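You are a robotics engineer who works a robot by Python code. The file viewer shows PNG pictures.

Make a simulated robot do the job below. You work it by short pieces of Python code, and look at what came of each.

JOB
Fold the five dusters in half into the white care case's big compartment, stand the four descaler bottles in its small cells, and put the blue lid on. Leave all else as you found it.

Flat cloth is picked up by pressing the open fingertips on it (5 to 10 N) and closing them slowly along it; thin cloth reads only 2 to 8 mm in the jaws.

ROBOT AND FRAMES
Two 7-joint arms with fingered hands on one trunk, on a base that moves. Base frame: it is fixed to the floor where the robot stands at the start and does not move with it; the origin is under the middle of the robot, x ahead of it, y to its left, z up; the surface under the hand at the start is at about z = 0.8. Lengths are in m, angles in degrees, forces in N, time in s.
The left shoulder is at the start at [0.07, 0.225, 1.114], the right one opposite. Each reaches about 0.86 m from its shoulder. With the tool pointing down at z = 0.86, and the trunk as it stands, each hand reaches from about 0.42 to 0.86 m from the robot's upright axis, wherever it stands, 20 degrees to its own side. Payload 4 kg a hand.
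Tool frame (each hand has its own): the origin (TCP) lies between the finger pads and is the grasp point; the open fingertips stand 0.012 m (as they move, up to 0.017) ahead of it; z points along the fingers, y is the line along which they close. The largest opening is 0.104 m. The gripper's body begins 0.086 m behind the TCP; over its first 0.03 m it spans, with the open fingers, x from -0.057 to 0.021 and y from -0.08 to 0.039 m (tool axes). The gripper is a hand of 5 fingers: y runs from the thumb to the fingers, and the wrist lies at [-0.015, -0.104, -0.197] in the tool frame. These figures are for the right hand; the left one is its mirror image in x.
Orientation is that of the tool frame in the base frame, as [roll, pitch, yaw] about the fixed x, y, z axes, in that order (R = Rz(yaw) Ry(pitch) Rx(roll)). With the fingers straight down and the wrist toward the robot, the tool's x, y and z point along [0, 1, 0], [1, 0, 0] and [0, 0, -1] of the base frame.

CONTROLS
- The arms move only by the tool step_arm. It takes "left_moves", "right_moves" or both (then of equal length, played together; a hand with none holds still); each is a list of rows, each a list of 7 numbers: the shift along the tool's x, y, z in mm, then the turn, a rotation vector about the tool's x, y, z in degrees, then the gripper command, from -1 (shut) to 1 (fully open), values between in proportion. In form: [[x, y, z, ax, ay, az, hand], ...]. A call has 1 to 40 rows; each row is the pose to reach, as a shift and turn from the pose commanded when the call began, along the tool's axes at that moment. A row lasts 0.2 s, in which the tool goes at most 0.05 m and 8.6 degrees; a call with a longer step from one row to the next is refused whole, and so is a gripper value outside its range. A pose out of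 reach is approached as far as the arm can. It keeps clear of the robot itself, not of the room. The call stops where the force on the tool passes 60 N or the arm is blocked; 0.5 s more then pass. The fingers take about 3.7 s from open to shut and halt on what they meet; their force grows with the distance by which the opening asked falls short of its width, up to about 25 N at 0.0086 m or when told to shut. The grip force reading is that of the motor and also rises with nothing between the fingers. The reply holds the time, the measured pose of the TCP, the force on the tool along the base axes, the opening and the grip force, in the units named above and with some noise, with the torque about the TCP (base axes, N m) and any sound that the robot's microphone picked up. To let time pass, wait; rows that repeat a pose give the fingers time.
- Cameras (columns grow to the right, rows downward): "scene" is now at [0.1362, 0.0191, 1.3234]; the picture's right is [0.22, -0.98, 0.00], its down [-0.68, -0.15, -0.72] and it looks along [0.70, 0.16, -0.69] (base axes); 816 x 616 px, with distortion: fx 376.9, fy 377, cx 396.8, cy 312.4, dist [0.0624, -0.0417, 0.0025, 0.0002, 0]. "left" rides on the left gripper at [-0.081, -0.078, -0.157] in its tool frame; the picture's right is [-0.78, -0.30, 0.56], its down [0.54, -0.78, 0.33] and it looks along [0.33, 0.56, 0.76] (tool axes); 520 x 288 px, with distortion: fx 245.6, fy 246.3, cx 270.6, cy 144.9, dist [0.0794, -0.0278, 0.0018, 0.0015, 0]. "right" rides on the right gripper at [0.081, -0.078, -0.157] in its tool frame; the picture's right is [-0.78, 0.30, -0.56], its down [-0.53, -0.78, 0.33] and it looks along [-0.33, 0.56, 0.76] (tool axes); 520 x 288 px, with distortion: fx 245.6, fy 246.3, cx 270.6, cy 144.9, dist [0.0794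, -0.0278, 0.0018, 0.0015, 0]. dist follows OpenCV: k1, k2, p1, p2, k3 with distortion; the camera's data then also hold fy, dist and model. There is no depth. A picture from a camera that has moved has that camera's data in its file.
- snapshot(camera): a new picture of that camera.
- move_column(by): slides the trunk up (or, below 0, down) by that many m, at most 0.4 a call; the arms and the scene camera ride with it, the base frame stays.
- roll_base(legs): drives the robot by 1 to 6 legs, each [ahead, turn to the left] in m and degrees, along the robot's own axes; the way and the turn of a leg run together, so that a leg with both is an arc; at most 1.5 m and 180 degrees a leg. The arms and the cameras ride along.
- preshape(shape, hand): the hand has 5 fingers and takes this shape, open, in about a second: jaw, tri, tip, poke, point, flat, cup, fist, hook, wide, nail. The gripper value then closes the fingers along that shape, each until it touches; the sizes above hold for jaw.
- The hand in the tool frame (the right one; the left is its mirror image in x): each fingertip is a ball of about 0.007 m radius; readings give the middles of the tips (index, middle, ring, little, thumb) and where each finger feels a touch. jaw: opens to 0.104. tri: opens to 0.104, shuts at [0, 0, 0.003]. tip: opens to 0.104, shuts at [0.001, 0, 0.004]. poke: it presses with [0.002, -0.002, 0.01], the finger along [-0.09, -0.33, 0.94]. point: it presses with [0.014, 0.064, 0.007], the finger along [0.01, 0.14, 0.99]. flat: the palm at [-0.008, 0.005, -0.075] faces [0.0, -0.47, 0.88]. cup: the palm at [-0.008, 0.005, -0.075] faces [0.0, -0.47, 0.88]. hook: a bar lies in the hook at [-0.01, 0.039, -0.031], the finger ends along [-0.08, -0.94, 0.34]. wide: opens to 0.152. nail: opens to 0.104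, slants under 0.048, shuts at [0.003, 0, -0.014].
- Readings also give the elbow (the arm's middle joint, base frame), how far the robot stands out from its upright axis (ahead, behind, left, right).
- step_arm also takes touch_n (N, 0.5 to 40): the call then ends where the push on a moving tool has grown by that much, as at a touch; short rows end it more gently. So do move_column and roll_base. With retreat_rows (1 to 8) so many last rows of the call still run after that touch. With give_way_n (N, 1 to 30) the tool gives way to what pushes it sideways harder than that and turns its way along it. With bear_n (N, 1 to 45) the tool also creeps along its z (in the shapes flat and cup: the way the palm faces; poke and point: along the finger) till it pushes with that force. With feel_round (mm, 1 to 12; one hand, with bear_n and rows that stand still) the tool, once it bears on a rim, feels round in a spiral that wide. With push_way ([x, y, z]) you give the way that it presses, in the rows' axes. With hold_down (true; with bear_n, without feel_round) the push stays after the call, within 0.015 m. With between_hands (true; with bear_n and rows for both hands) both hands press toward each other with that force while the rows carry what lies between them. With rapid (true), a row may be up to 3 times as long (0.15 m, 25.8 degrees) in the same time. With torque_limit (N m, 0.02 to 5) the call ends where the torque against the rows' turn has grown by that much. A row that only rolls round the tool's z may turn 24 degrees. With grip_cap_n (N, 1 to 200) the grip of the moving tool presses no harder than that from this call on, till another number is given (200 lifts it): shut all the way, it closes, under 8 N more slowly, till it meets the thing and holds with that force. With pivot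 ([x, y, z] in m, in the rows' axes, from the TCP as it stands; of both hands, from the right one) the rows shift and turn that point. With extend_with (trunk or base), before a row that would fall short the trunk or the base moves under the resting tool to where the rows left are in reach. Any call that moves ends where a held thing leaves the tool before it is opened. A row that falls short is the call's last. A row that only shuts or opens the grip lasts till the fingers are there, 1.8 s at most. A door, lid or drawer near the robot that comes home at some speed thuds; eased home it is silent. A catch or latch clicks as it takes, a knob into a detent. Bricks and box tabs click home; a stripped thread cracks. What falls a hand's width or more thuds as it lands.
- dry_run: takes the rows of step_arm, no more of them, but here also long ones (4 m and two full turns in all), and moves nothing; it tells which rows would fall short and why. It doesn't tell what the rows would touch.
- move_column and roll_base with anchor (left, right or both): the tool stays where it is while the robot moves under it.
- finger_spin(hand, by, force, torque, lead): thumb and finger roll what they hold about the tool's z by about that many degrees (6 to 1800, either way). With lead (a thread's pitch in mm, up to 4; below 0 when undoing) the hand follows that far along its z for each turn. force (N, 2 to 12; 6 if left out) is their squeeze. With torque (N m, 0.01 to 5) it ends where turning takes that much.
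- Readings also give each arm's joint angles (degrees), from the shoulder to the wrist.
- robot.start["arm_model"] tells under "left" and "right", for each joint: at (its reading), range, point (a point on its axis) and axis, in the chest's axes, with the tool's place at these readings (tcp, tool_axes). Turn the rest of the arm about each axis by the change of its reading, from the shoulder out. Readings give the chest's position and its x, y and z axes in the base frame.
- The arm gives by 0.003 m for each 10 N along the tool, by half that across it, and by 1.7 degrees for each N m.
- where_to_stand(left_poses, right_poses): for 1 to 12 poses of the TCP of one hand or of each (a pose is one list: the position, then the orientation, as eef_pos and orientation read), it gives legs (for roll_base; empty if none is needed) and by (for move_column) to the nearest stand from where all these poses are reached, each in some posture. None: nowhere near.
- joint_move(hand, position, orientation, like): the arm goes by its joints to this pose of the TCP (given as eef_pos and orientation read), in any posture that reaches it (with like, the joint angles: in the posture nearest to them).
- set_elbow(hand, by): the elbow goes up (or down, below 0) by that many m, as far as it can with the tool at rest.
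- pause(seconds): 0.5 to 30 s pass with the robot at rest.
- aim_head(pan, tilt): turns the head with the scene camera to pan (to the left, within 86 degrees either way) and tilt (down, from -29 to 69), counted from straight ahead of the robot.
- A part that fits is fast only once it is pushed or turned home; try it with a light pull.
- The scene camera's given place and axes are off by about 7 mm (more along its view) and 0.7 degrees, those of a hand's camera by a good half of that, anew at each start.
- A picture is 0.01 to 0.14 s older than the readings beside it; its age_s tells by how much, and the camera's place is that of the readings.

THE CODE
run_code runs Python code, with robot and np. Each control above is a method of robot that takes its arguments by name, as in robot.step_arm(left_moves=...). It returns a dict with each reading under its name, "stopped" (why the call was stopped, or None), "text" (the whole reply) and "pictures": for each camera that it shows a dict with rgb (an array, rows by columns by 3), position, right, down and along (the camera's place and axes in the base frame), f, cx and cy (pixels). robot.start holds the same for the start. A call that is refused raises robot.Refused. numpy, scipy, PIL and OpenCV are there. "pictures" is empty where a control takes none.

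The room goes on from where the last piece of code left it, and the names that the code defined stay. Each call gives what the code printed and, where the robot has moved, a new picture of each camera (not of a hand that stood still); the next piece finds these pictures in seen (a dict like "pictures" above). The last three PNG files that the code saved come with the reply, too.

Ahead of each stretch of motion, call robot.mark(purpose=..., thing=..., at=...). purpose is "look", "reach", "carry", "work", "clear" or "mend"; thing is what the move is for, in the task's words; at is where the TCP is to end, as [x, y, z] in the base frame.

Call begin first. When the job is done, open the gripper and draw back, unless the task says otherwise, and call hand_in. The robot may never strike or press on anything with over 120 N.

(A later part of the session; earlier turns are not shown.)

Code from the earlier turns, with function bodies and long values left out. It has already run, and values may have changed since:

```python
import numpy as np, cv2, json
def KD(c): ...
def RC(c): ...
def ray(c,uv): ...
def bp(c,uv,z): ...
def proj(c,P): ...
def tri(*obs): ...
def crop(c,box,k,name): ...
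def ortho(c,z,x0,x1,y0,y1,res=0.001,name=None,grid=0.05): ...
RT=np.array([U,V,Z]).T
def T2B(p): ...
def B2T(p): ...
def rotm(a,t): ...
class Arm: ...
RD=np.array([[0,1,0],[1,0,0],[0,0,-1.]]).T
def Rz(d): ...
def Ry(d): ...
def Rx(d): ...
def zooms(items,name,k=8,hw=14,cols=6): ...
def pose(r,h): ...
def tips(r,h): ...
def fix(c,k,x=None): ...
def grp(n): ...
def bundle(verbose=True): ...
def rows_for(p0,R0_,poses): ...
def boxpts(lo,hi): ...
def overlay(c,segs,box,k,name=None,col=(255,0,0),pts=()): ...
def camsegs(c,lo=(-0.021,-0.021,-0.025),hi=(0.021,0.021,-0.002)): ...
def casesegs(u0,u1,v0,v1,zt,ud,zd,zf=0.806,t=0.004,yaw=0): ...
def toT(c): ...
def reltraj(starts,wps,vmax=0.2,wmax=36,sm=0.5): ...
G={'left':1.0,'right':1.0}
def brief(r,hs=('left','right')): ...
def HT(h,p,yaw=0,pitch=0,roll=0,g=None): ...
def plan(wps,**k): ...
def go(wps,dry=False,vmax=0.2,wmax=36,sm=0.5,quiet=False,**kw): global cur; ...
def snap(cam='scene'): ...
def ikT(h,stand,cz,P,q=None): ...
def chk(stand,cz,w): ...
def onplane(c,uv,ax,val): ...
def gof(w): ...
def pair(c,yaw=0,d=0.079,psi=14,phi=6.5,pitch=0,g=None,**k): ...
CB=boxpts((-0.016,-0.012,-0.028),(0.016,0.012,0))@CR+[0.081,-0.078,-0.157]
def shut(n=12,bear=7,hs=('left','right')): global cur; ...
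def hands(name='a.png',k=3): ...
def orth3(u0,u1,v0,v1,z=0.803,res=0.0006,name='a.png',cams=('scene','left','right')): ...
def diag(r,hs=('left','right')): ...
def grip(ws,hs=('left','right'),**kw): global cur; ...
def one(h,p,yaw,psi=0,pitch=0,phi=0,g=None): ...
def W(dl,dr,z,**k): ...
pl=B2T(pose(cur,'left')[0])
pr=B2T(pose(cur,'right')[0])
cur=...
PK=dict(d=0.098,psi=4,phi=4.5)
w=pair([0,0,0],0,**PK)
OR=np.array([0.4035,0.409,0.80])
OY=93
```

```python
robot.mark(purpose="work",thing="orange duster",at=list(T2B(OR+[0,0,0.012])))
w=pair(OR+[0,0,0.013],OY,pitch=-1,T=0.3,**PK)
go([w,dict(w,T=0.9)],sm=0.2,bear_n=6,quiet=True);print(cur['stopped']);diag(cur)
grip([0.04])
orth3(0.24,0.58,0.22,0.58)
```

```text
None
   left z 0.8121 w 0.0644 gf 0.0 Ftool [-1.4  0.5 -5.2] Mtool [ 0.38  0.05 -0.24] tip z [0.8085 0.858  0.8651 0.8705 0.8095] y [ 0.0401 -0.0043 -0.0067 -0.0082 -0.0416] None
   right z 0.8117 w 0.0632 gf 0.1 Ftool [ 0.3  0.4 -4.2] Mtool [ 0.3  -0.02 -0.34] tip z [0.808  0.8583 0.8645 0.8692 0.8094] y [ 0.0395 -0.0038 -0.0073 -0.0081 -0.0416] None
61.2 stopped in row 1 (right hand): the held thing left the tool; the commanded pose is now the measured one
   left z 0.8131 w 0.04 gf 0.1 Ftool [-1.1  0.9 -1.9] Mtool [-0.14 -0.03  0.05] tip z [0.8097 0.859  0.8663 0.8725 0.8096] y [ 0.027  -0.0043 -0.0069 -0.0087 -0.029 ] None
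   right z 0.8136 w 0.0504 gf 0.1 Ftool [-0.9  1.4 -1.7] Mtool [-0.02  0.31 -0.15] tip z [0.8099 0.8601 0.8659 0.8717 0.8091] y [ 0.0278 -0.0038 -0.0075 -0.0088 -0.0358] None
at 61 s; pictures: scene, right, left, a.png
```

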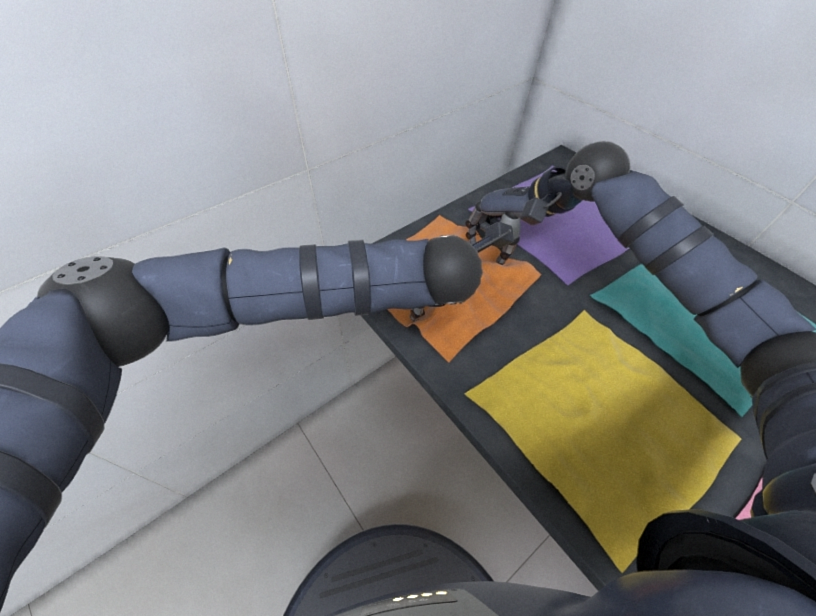

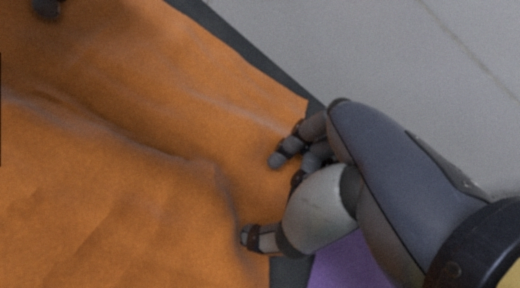

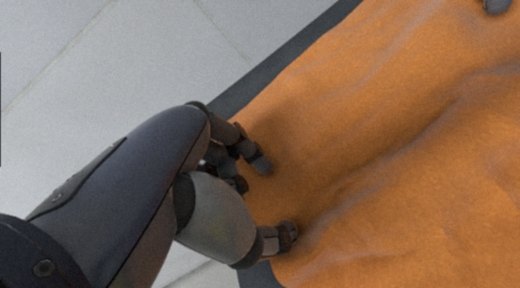

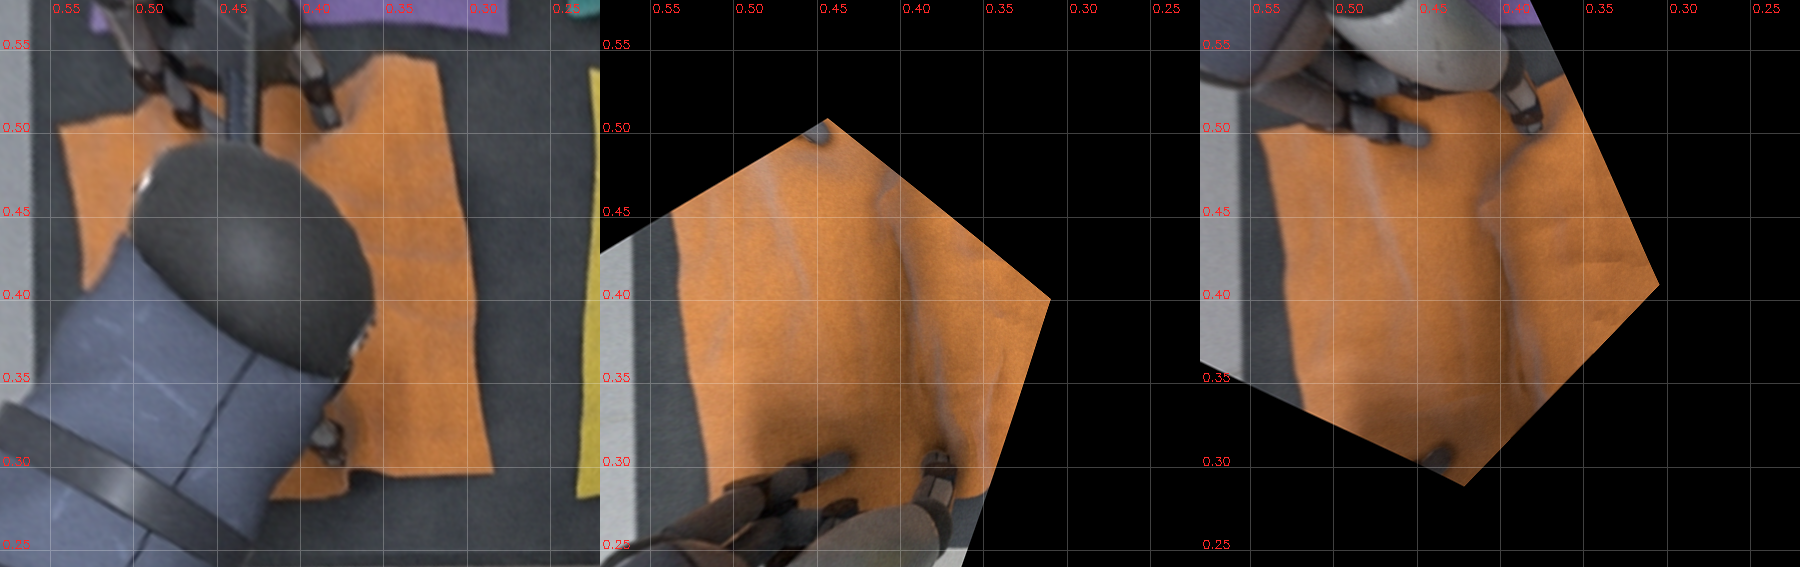

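```python
def press(n,rows=5,hs=('left','right')):
    global cur
    cur=robot.step_arm(**{h+'_moves':[[0,0,0,0,0,0,float(G[h])]]*rows for h in hs},bear_n=n)
    print(cur['t'],cur['stopped']);diag(cur,hs)
for h in G:G[h]=gof(cur[h+'_grip_width'])
press(9)
grip([0,0])
hands('b.png',k=2)
orth3(0.24,0.58,0.22,0.58)
```

```text
63.1 None
   left z 0.8130 w 0.0392 gf 0.0 Ftool [-0.5 -0.2 -9.1] Mtool [ 0.15  0.03 -0.03] tip z [0.8094 0.8589 0.8662 0.8723 0.8102] y [ 0.027  -0.0043 -0.0069 -0.0087 -0.0289] None
   right z 0.8128 w 0.0516 gf 0.1 Ftool [-2.5 -2.3 -9.7] Mtool [ 0.3   0.3  -0.21] tip z [0.8089 0.8594 0.8653 0.8711 0.809 ] y [ 0.032  -0.0038 -0.0075 -0.0088 -0.035 ] None
66.4 stopped in row 1 (left hand): the held thing left the tool; the commanded pose is now the measured one
   left z 0.8112 w 0.0 gf 24.8 Ftool [-0.7  0.1  0.3] Mtool [ 0.09  0.06 -0.06] tip z [0.817  0.8677 0.874  0.8783 0.8145] y [-0.0177 -0.003  -0.0047 -0.0056  0.002 ] None
   right z 0.8068 w 0.006 gf 24.7 Ftool [-0.5 -1.1 -0.8] Mtool [-0.21  0.16 -0.11] tip z [0.8139 0.8645 0.8699 0.8748 0.8116] y [-0.0196 -0.0028 -0.0061 -0.0055  0.0022] None
at 66 s; pictures: scene, right, left, b.png, a.png
```

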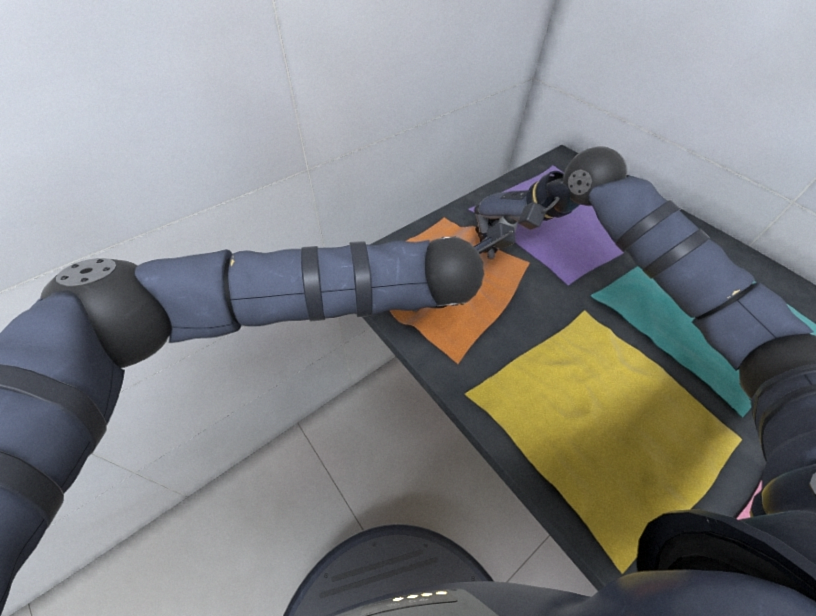

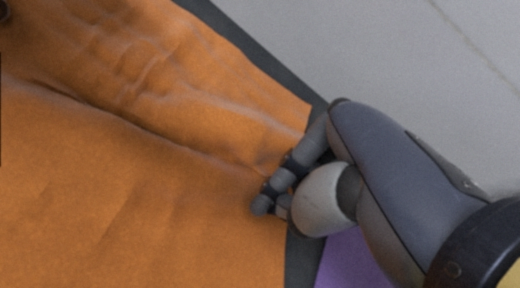

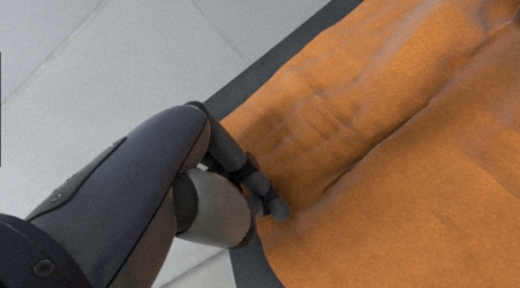

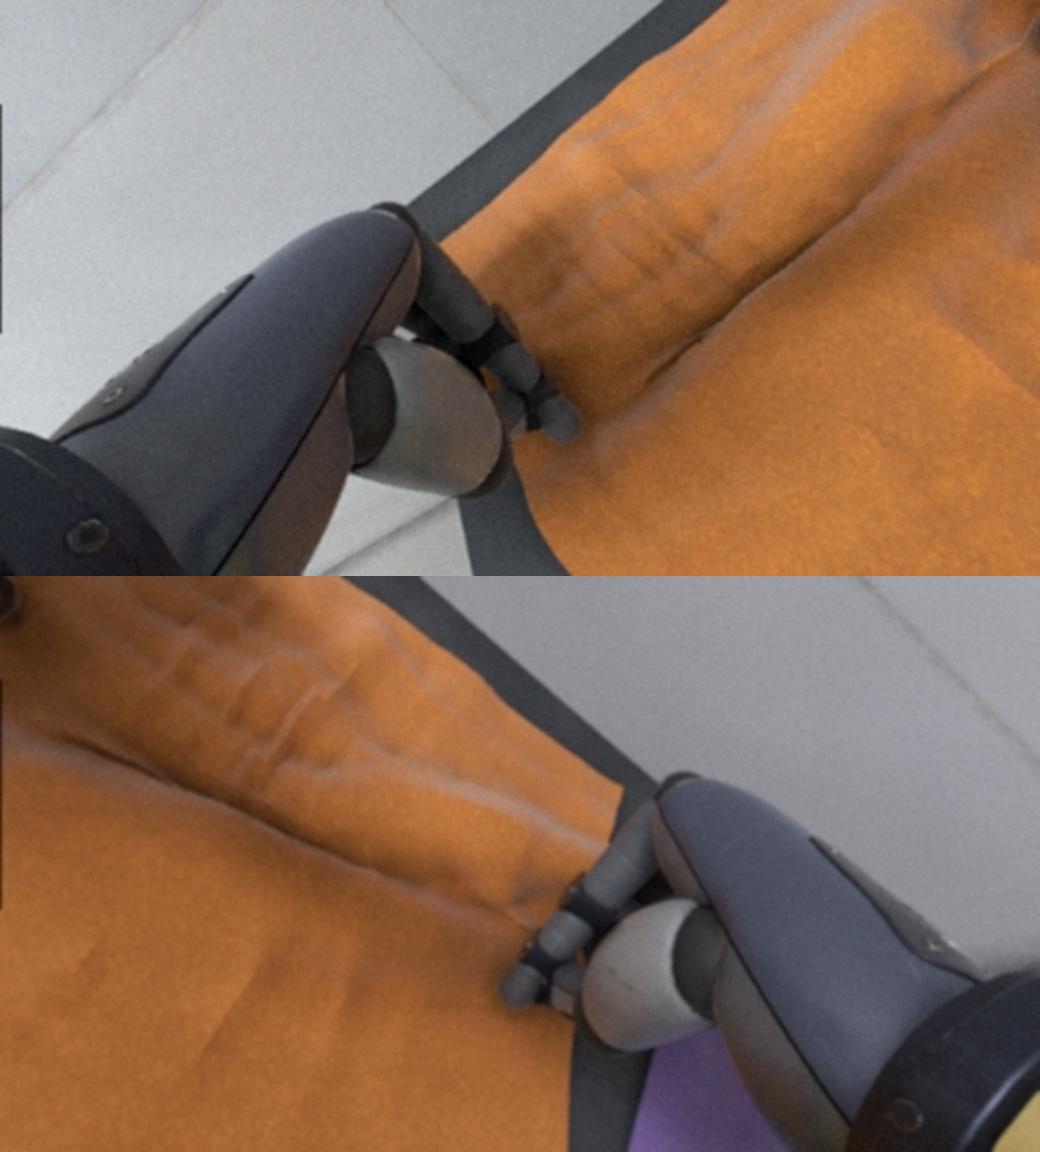

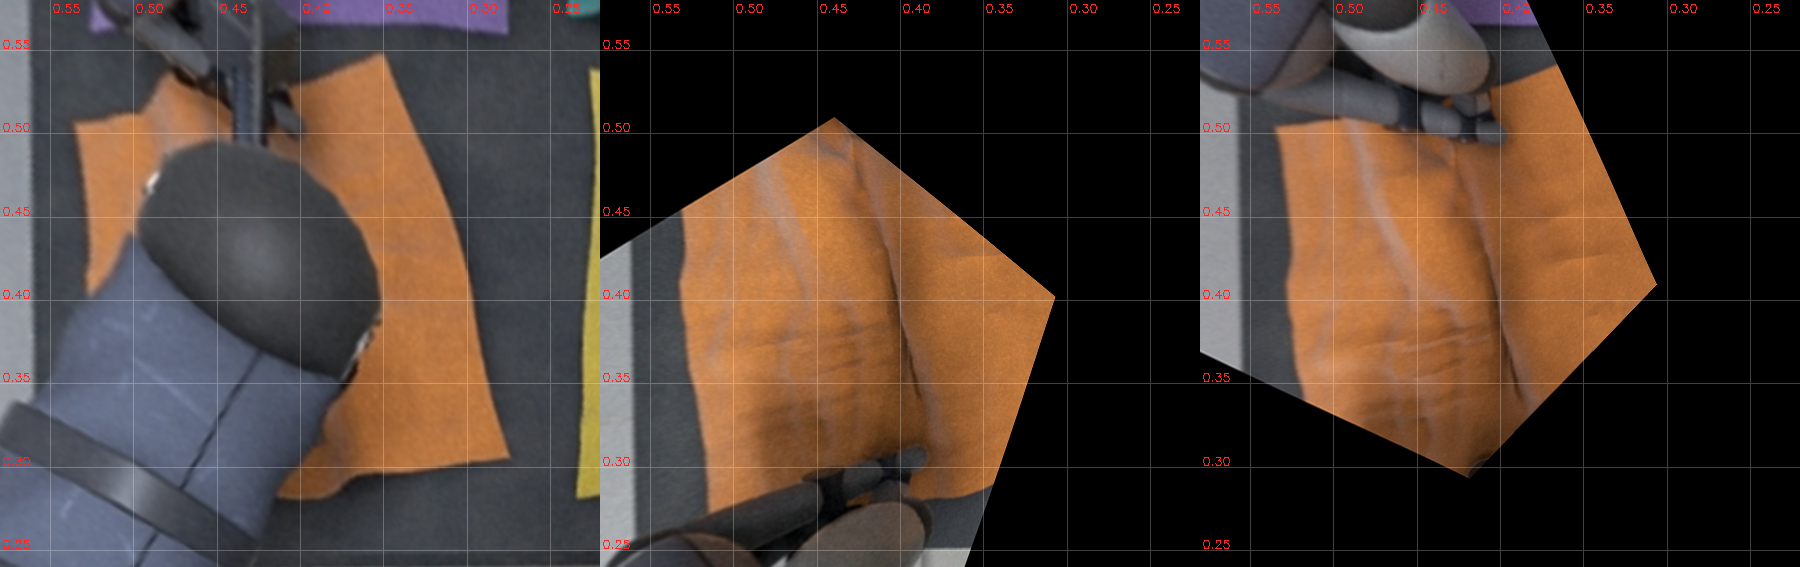

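```python
robot.mark(purpose="mend",thing="orange duster",at=list(T2B(OR+[0,0,0.04])))
PK=dict(d=0.103,psi=7,phi=0)
G.update(left=-1,right=-1)
go([pair(OR+[0,0,0.035],OY,T=0.5,**PK)],sm=0.3,quiet=True);print(cur['stopped']);diag(cur)
hands('b.png',k=2)
orth3(0.24,0.58,0.22,0.58)
```

```text
None
   left z 0.8352 w 0.0 gf 0.1 Ftool [-0.2 -0.4  1.3] Mtool [-0.05  0.01 -0.14] tip z [0.8344 0.8834 0.8899 0.8973 0.8343] y [-0.0071 -0.0036 -0.007  -0.0084 -0.0056] None
   right z 0.8347 w 0.0 gf 3.2 Ftool [-0.1 -0.4  1.7] Mtool [-0.25  0.36 -0.11] tip z [0.8338 0.882  0.8901 0.8972 0.833 ] y [-0.0052 -0.0047 -0.0071 -0.0098 -0.0029] None
at 68 s; pictures: scene, right, left, b.png, a.png
```

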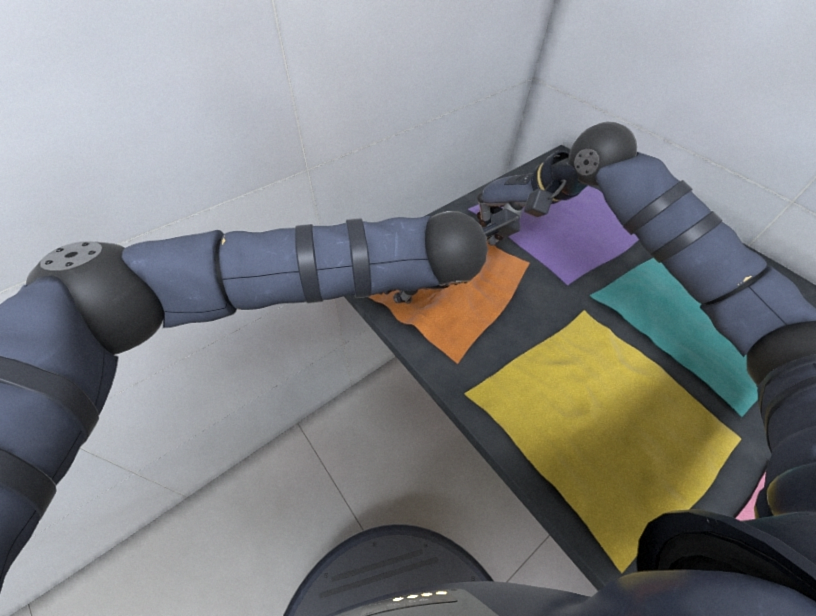

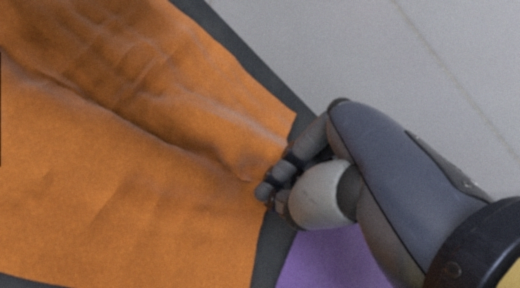

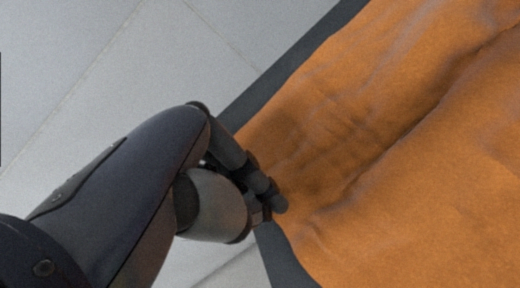

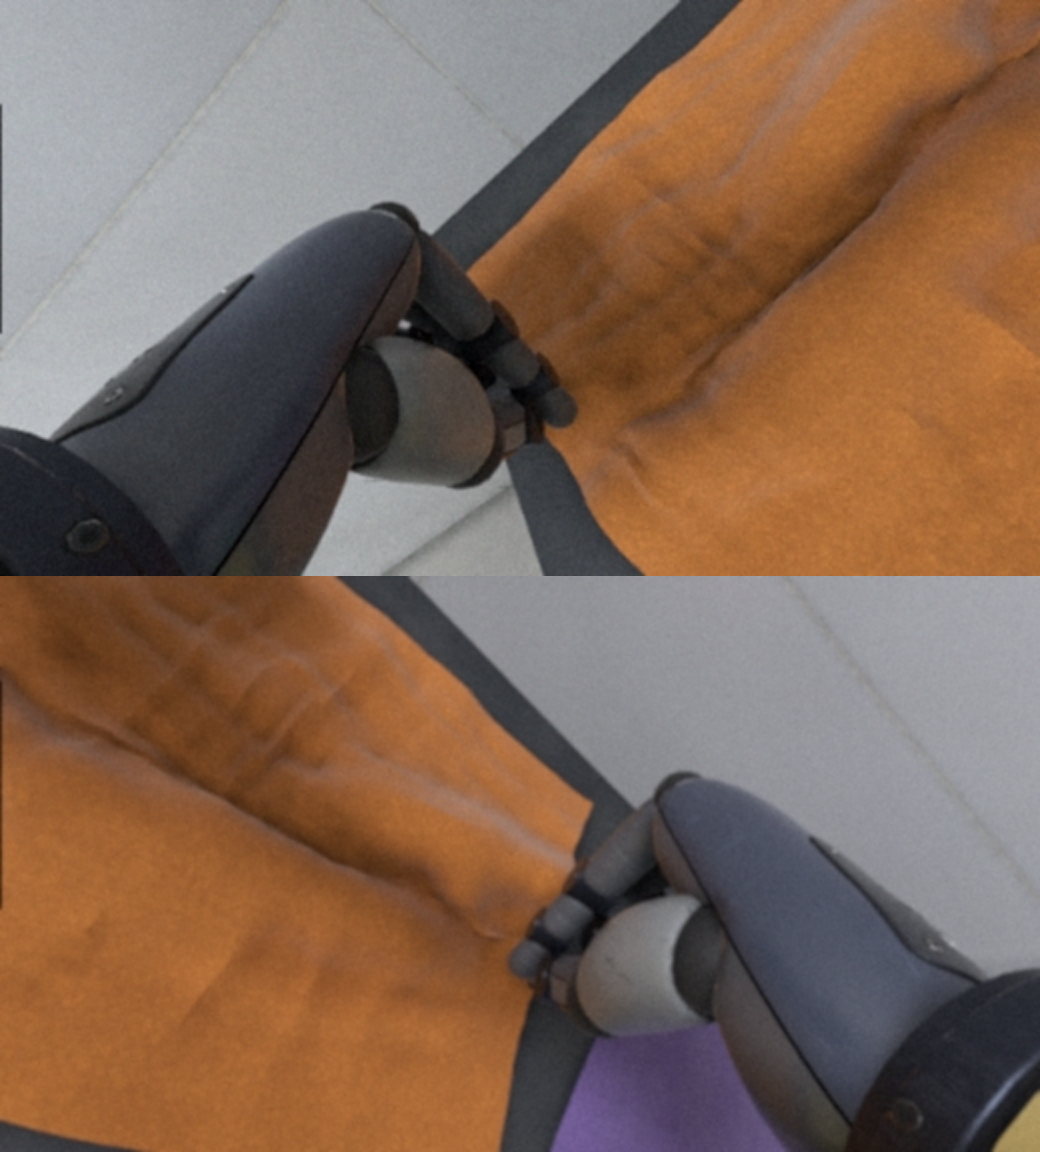

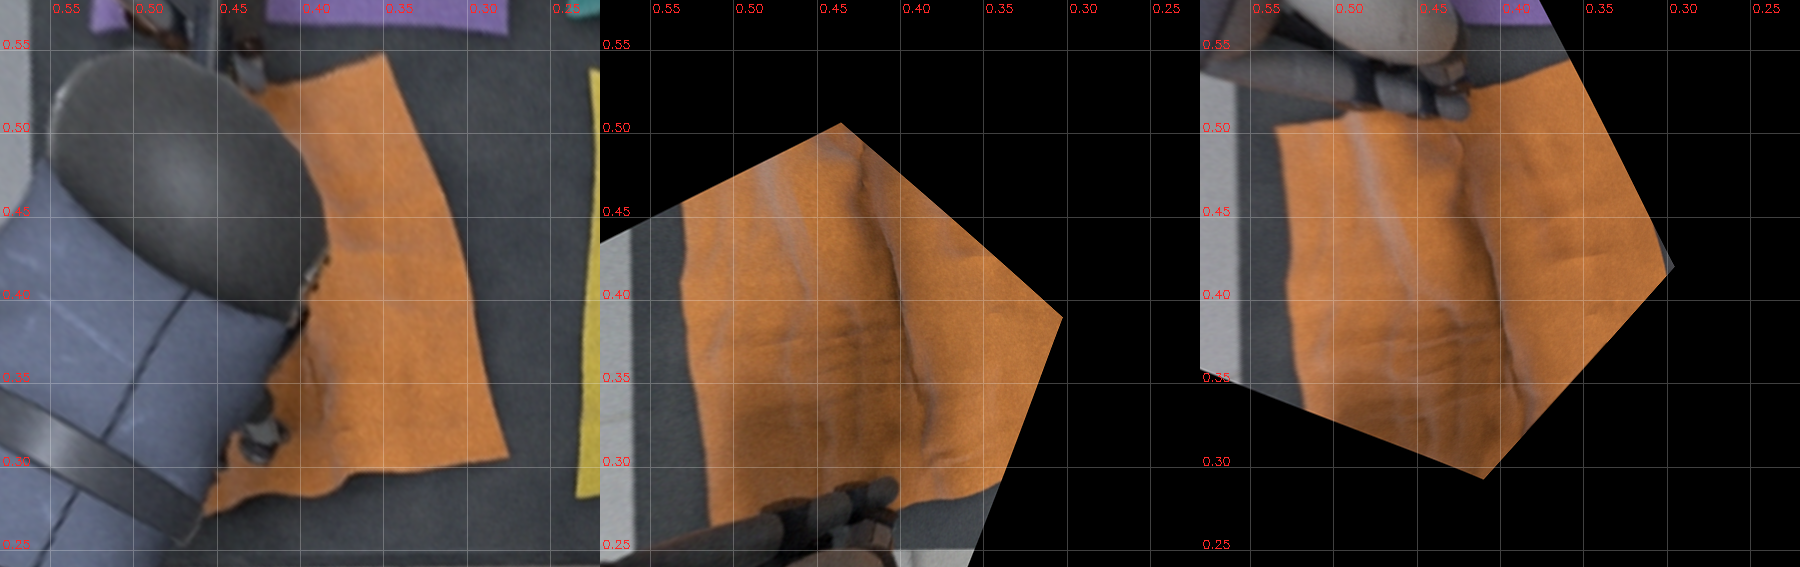

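```python
for h in('left','right'):
    cur=robot.preshape(shape='jaw',hand=h);G[h]=1
print(cur['left_grip_width'],cur['right_grip_width'])
# right thumb: TCP 0.059 ahead of it
p0=np.array([0.497,0.368+0.058,0.819])
go([dict(right=one('right',p0+[0,0,0.008],90,7,-7)),dict(right=one('right',p0,90,7,-7),T=0.3)],sm=0.3,quiet=True)
go([dict(right=one('right',p0,90,7,-7),T=0.6),dict(right=one('right',p0+[0.002,-0.054,0],90,7,-7),v=0.04)],sm=0.3,bear_n=4,quiet=True);print(cur['stopped']);diag(cur,['right'])
go([dict(right=one('right',p0+[0.002,-0.054,0.015],90,7,-7)),dict(right=one('right',[0.507,0.42,0.835],90,7,-1))],vmax=0.1,sm=0.3,quiet=True)
orth3(0.24,0.58,0.22,0.58)
```

```text
0.0976 0.0984
None
   right z 0.8177 w 0.0904 gf 0.1 Ftool [-1.8  6.7 -6. ] Mtool [ 0.34  0.18 -0.11] tip z [0.8217 0.8203 0.8242 0.8442 0.8095] y [ 0.0579  0.0591  0.0592  0.0565 -0.0475] None
at 77 s; pictures: scene, right, left, a.png
```

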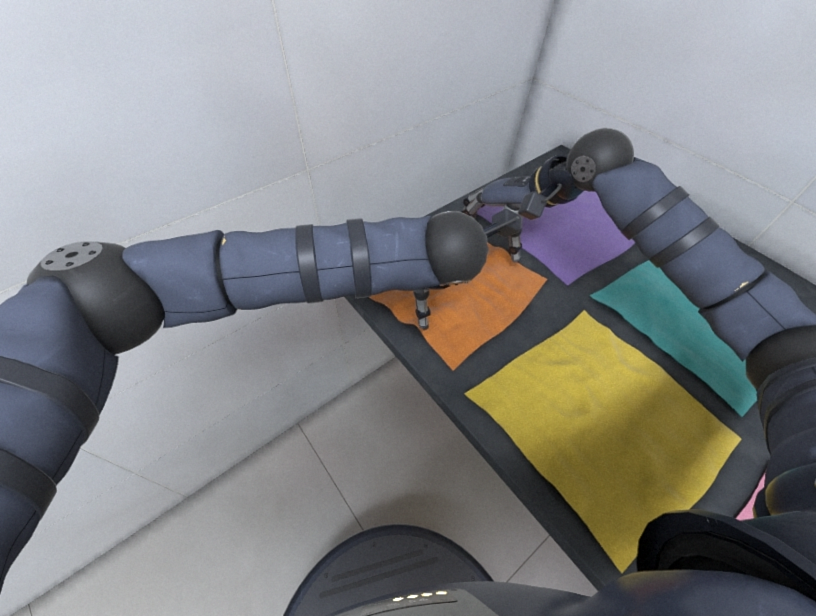

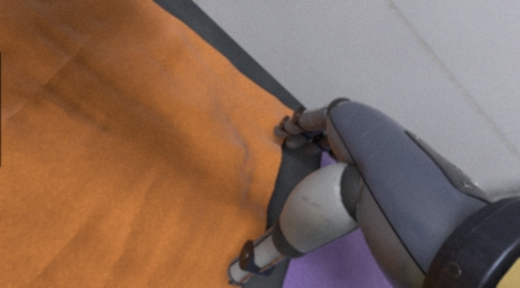

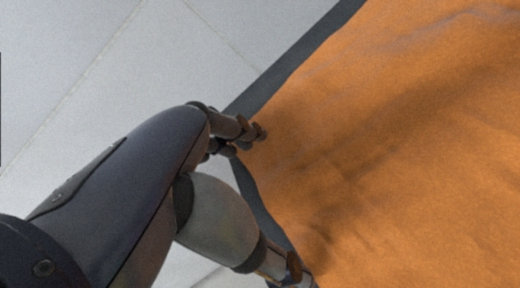

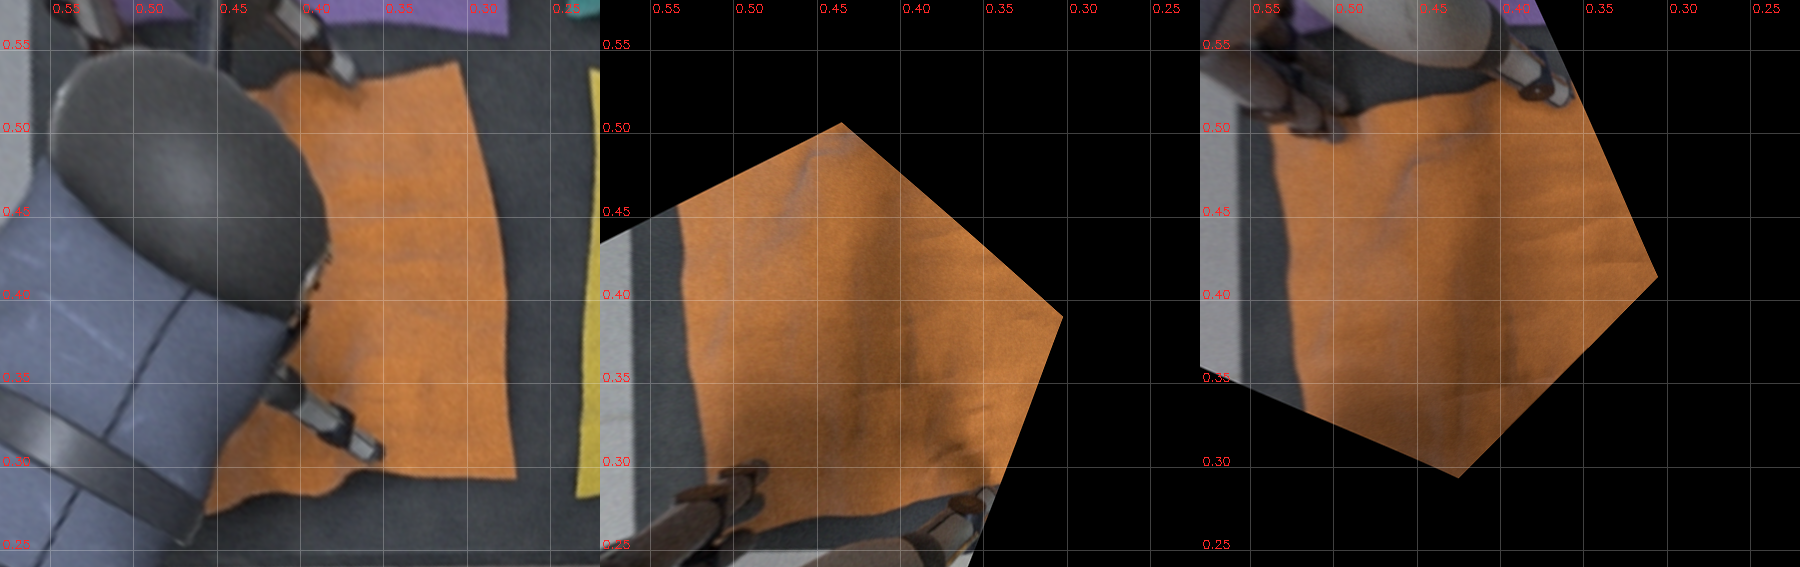

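```python
robot.mark(purpose="work",thing="orange duster",at=list(T2B([0.401,0.423,0.812])))
PK=dict(d=0.102,psi=7.5,phi=0)
OY=96;OR=np.array([0.403,0.406,0.80])+Rz(OY)@[0.017,0,0]
go([pair(OR+[0,0,0.02],OY,pitch=-1,g=1,**PK)],sm=0.3,vmax=0.08,quiet=True)
w=pair(OR+[0,0,0.013],OY,pitch=-1,T=0.3,**PK)
go([w,dict(w,T=1.0)],sm=0.2,bear_n=7,quiet=True);print(cur['stopped']);diag(cur)
grip([0.098,0.092,0.086,0.08,0.074])
hands('b.png',k=2)
orth3(0.24,0.58,0.22,0.58)
```

```text
None
   left z 0.8109 w 0.0976 gf 0.0 Ftool [-0.1  0.9 -6.2] Mtool [ 0.06 -0.12  0.18] tip z [0.8094 0.8082 0.8127 0.8309 0.8079] y [ 0.057   0.0581  0.0603  0.0567 -0.0592] None
   right z 0.8111 w 0.1012 gf 0.1 Ftool [-1.  -1.8 -7.3] Mtool [-0.12  0.13  0.  ] tip z [0.8095 0.8076 0.8113 0.8314 0.8079] y [ 0.0579  0.0591  0.0592  0.0565 -0.0599] None
82.6 None
   left z 0.8111 w 0.0368 gf 4.2 Ftool [-0.5  4.5 -4.9] Mtool [-0.21 -0.02  0.01] tip z [0.8088 0.8082 0.8118 0.8236 0.8113] y [ 0.0248  0.0314  0.0274  0.0283 -0.0115] None
   right z 0.8123 w 0.0408 gf 4.5 Ftool [-0.4 -5.6 -9.8] Mtool [0.25 0.32 0.  ] tip z [0.8091 0.8101 0.8125 0.8248 0.8091] y [ 0.0198  0.0301  0.0309  0.0315 -0.0257] None
at 83 s; pictures: scene, right, left, b.png, a.png
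```

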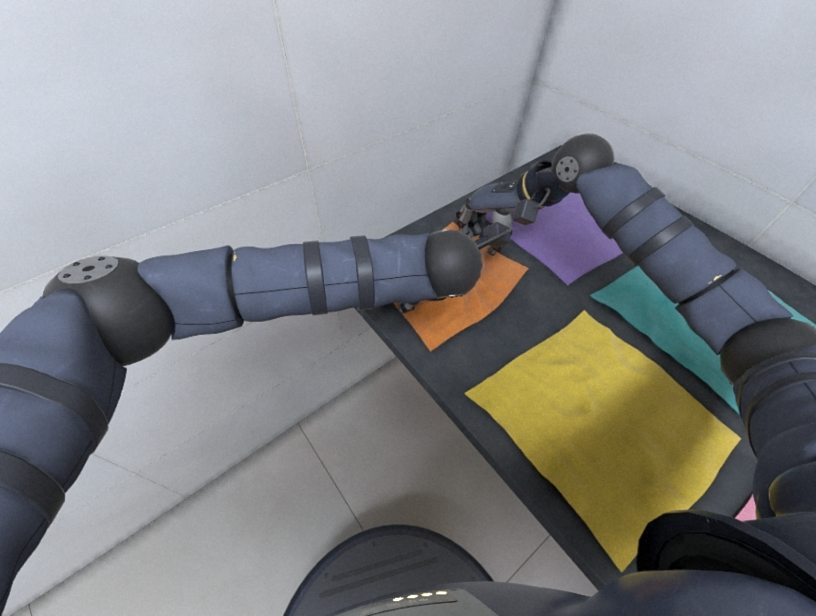

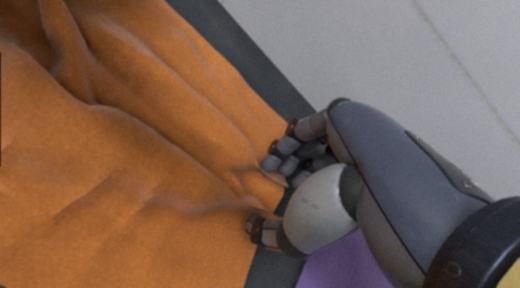

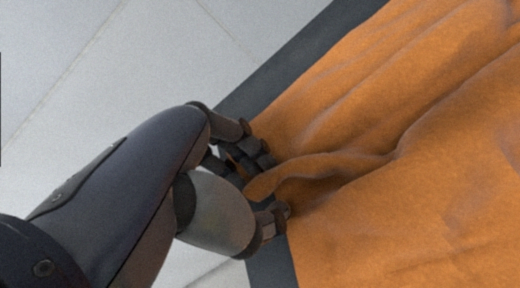

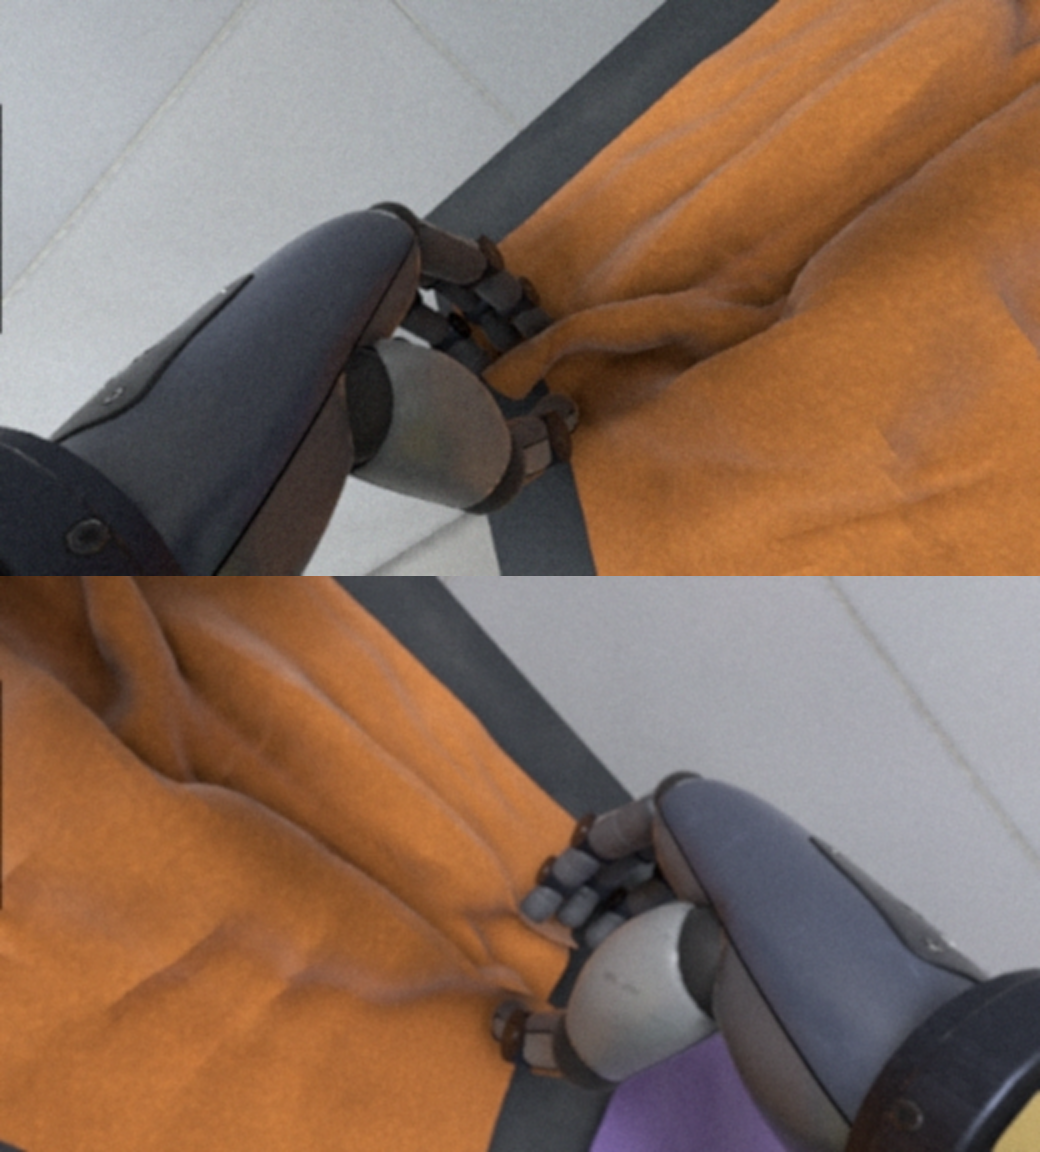

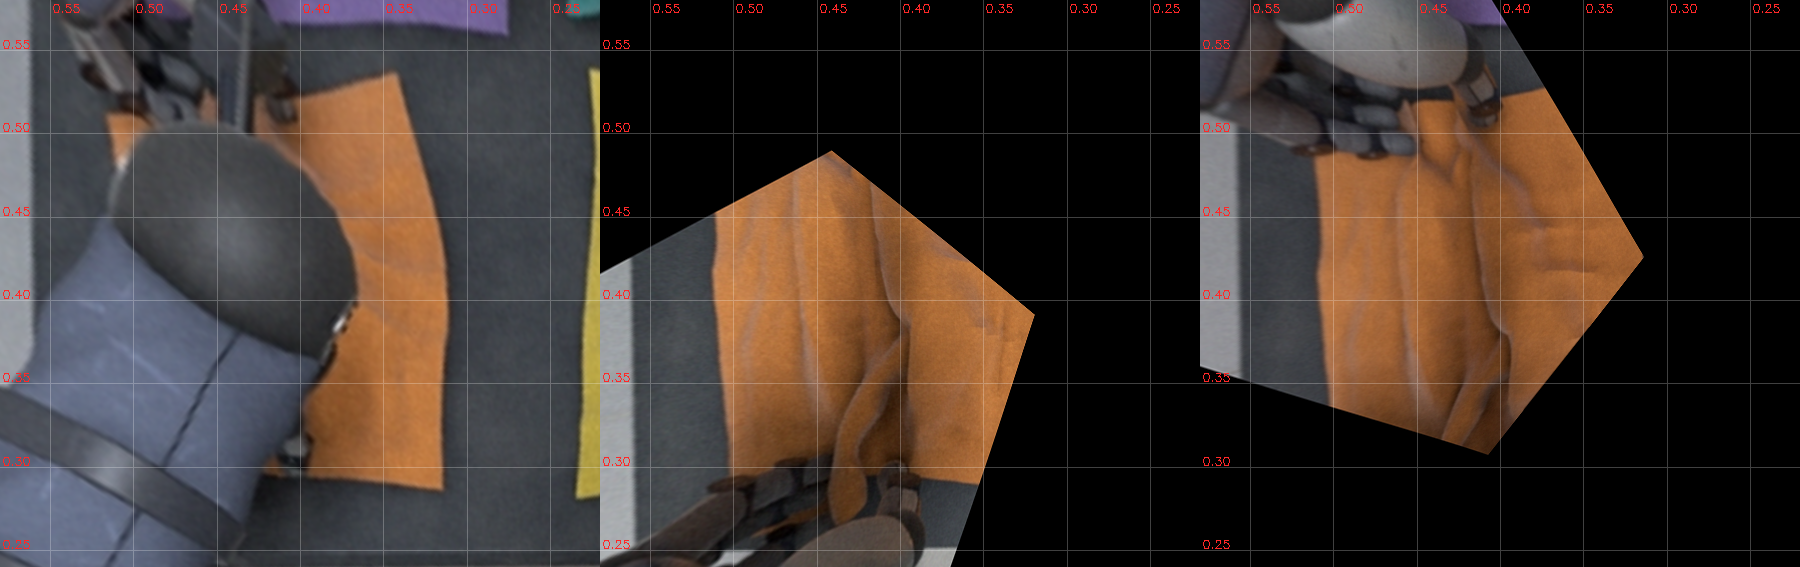

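```python
grip([0.03,0.02,0.01,0,0],grip_cap_n=12)
print(cur['left_fingertips'],cur['right_fingertips']);brief(cur)
hands('b.png',k=2)
orth3(0.24,0.58,0.22,0.58)
```

```text
85.2 None
   left z 0.8107 w 0.0196 gf 12.7 Ftool [-0.1  3.7 -6.2] Mtool [-0.13 -0.16 -0.07] tip z [0.8092 0.8082 0.8117 0.8227 0.8121] y [0.0154 0.0203 0.0167 0.0173 0.0003] None
   right z 0.8117 w 0.0128 gf 11.8 Ftool [-1.2  1.2 -7.1] Mtool [-0.34  0.31 -0.  ] tip z [0.8088 0.8092 0.8116 0.8241 0.8115] y [ 0.008   0.0119  0.0075  0.0094 -0.0089] None
[[-0.0066, 0.0154, 0.002], [0.0106, 0.0203, 0.0031], [0.0271, 0.0167, -0.0006], [0.0424, 0.0173, -0.0116], [-0.0023, 0.0003, -0.0014]] [[0.0061, 0.008, 0.0031], [-0.0114, 0.0119, 0.0028], [-0.0278, 0.0075, 0.0003], [-0.0429, 0.0094, -0.0121], [-0.0002, -0.0089, 0.0]]
t 85.2 stopped None base [ 0.001 -0.001] 67.2 chest 1.1142
  left [0.2993 0.4144 0.8107] rpy(T) [-0.1 -1.7 88.5] F [0.2 3.5 6.3] w 0.0196 gf 12.7 q [75.1, -6.5, -94.2, 84.9, 39.8, -101.6, 111.2] elb [-0.01  0.42  1.03]
  right [0.5016 0.4352 0.8117] rpy(T) [ -0.1  -1.3 103.6] F [0.9 1.3 7.1] w 0.0128 gf 11.8 q [38.2, 47.4, -30.5, 89.6, 67.4, -66.8, -16.9] elb [0.51 0.03 0.94]
   left joints allow a turn about the tool's z of: [180.0, -40.0] | right joints allow a turn about the tool's z of: [110.0, -140.0]
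at 85 s; pictures: scene, right, left, b.png, a.png
```

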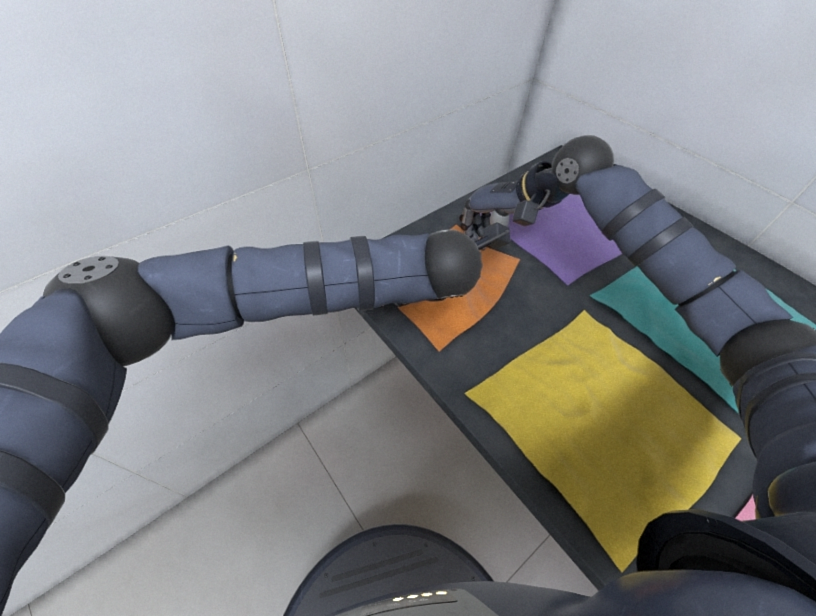

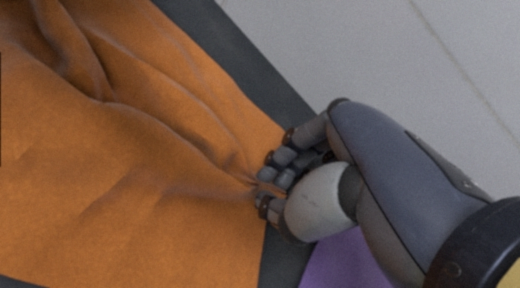

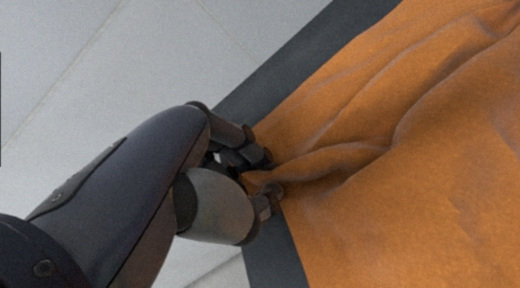

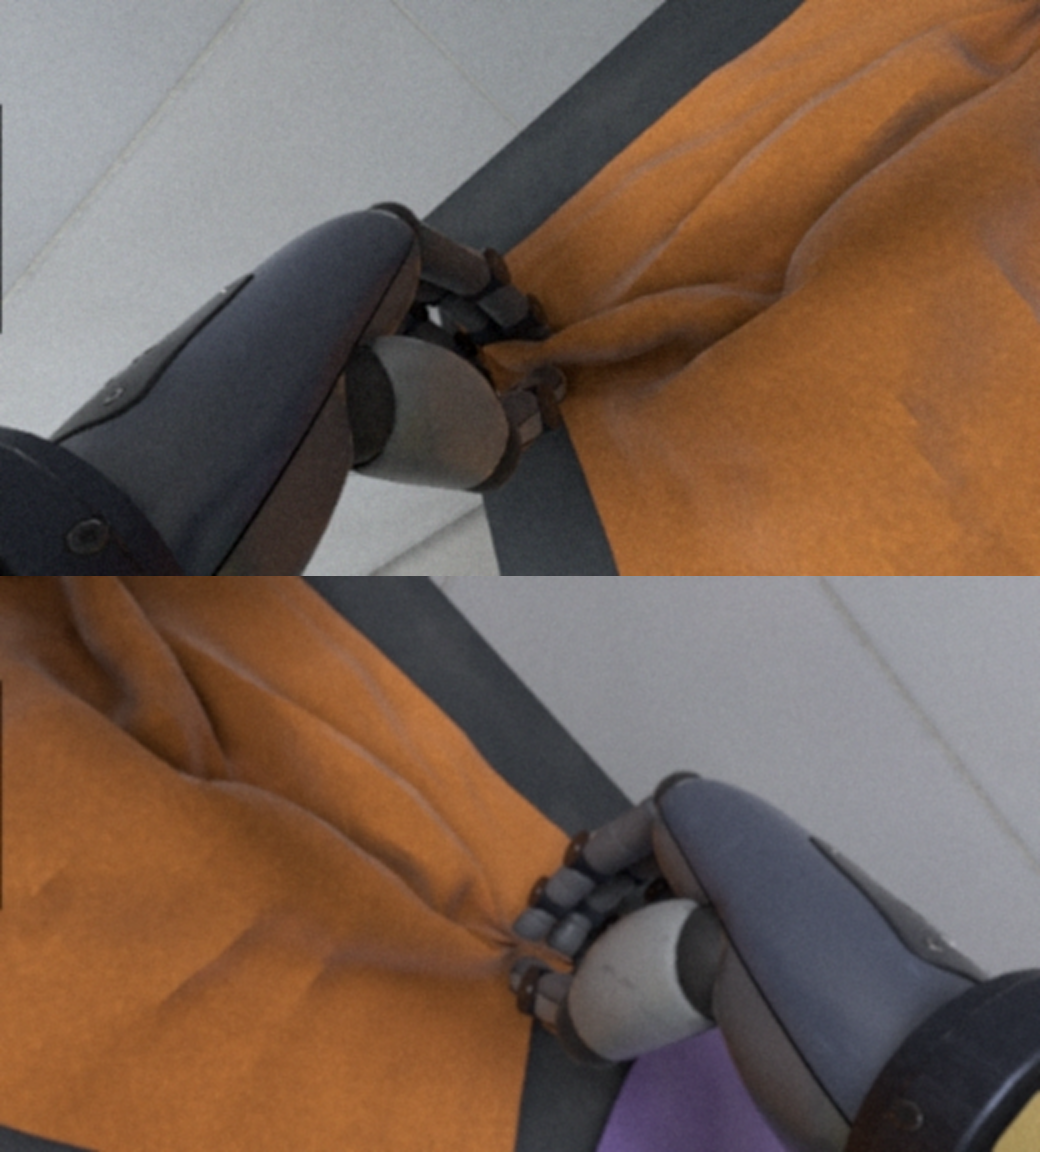

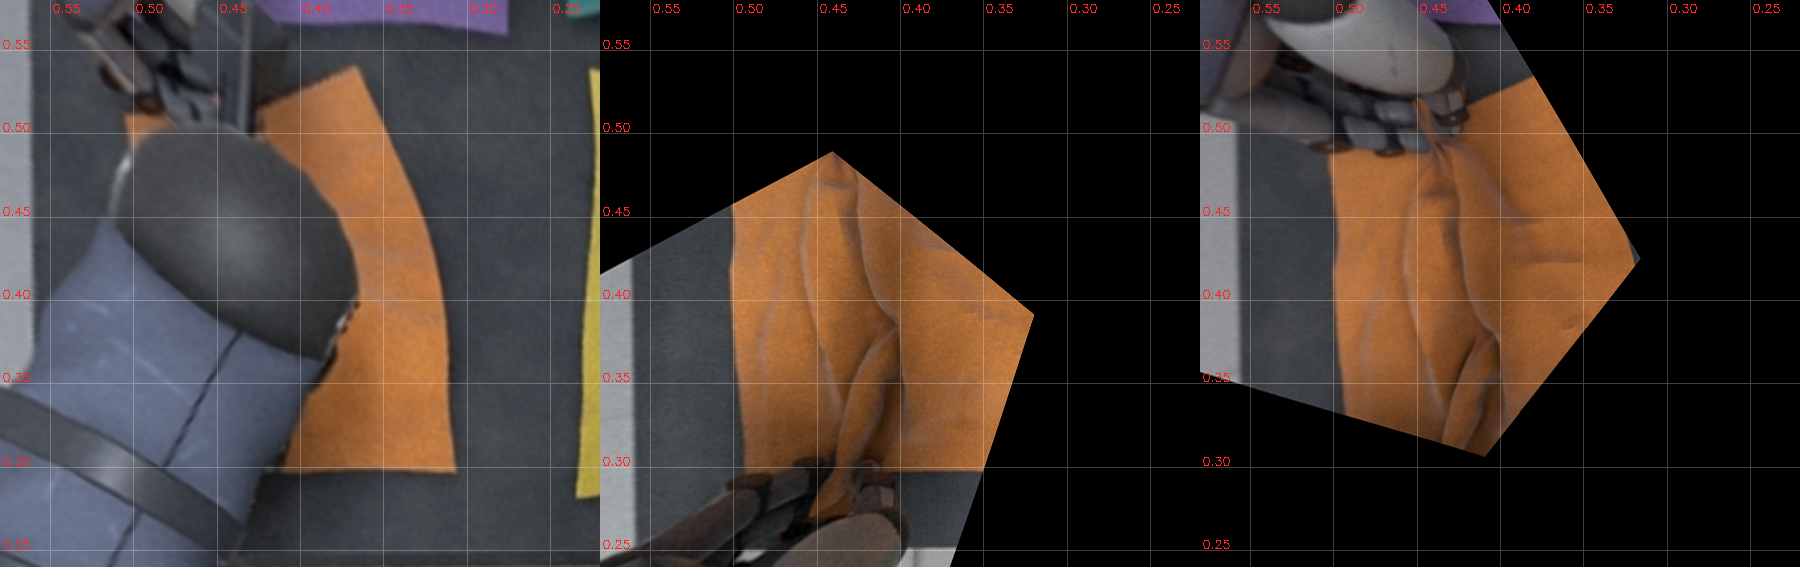

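```python
robot.mark(purpose="work",thing="orange duster",at=list(T2B(OR+[0,0,0.16])))
go([pair(OR+[0,0,0.04],OY,pitch=-1,v=0.05,**PK),pair(OR+[0,-0.01,0.15],OY,pitch=-1,v=0.1,**PK)],quiet=True);print(cur['stopped']);diag(cur)
hands('b.png',k=2)
crop(snap(),(300,100,620,400),4,'a.png')
```

```text
None
   left z 0.9469 w 0.0136 gf 12.0 Ftool [-0.1 -0.8 -0. ] Mtool [-0.21 -0.22  0.14] tip z [0.9441 0.9443 0.947  0.9586 0.9483] y [0.0135 0.0145 0.0122 0.0136 0.0003] None
   right z 0.9444 w 0.0056 gf 12.0 Ftool [-0.6 -1.4  1.7] Mtool [-0.47  0.23  0.02] tip z [0.9411 0.9415 0.9449 0.9572 0.9424] y [ 0.0084  0.0097  0.003   0.0051 -0.0087] None
at 89 s; pictures: scene, right, left, b.png, a.png
```

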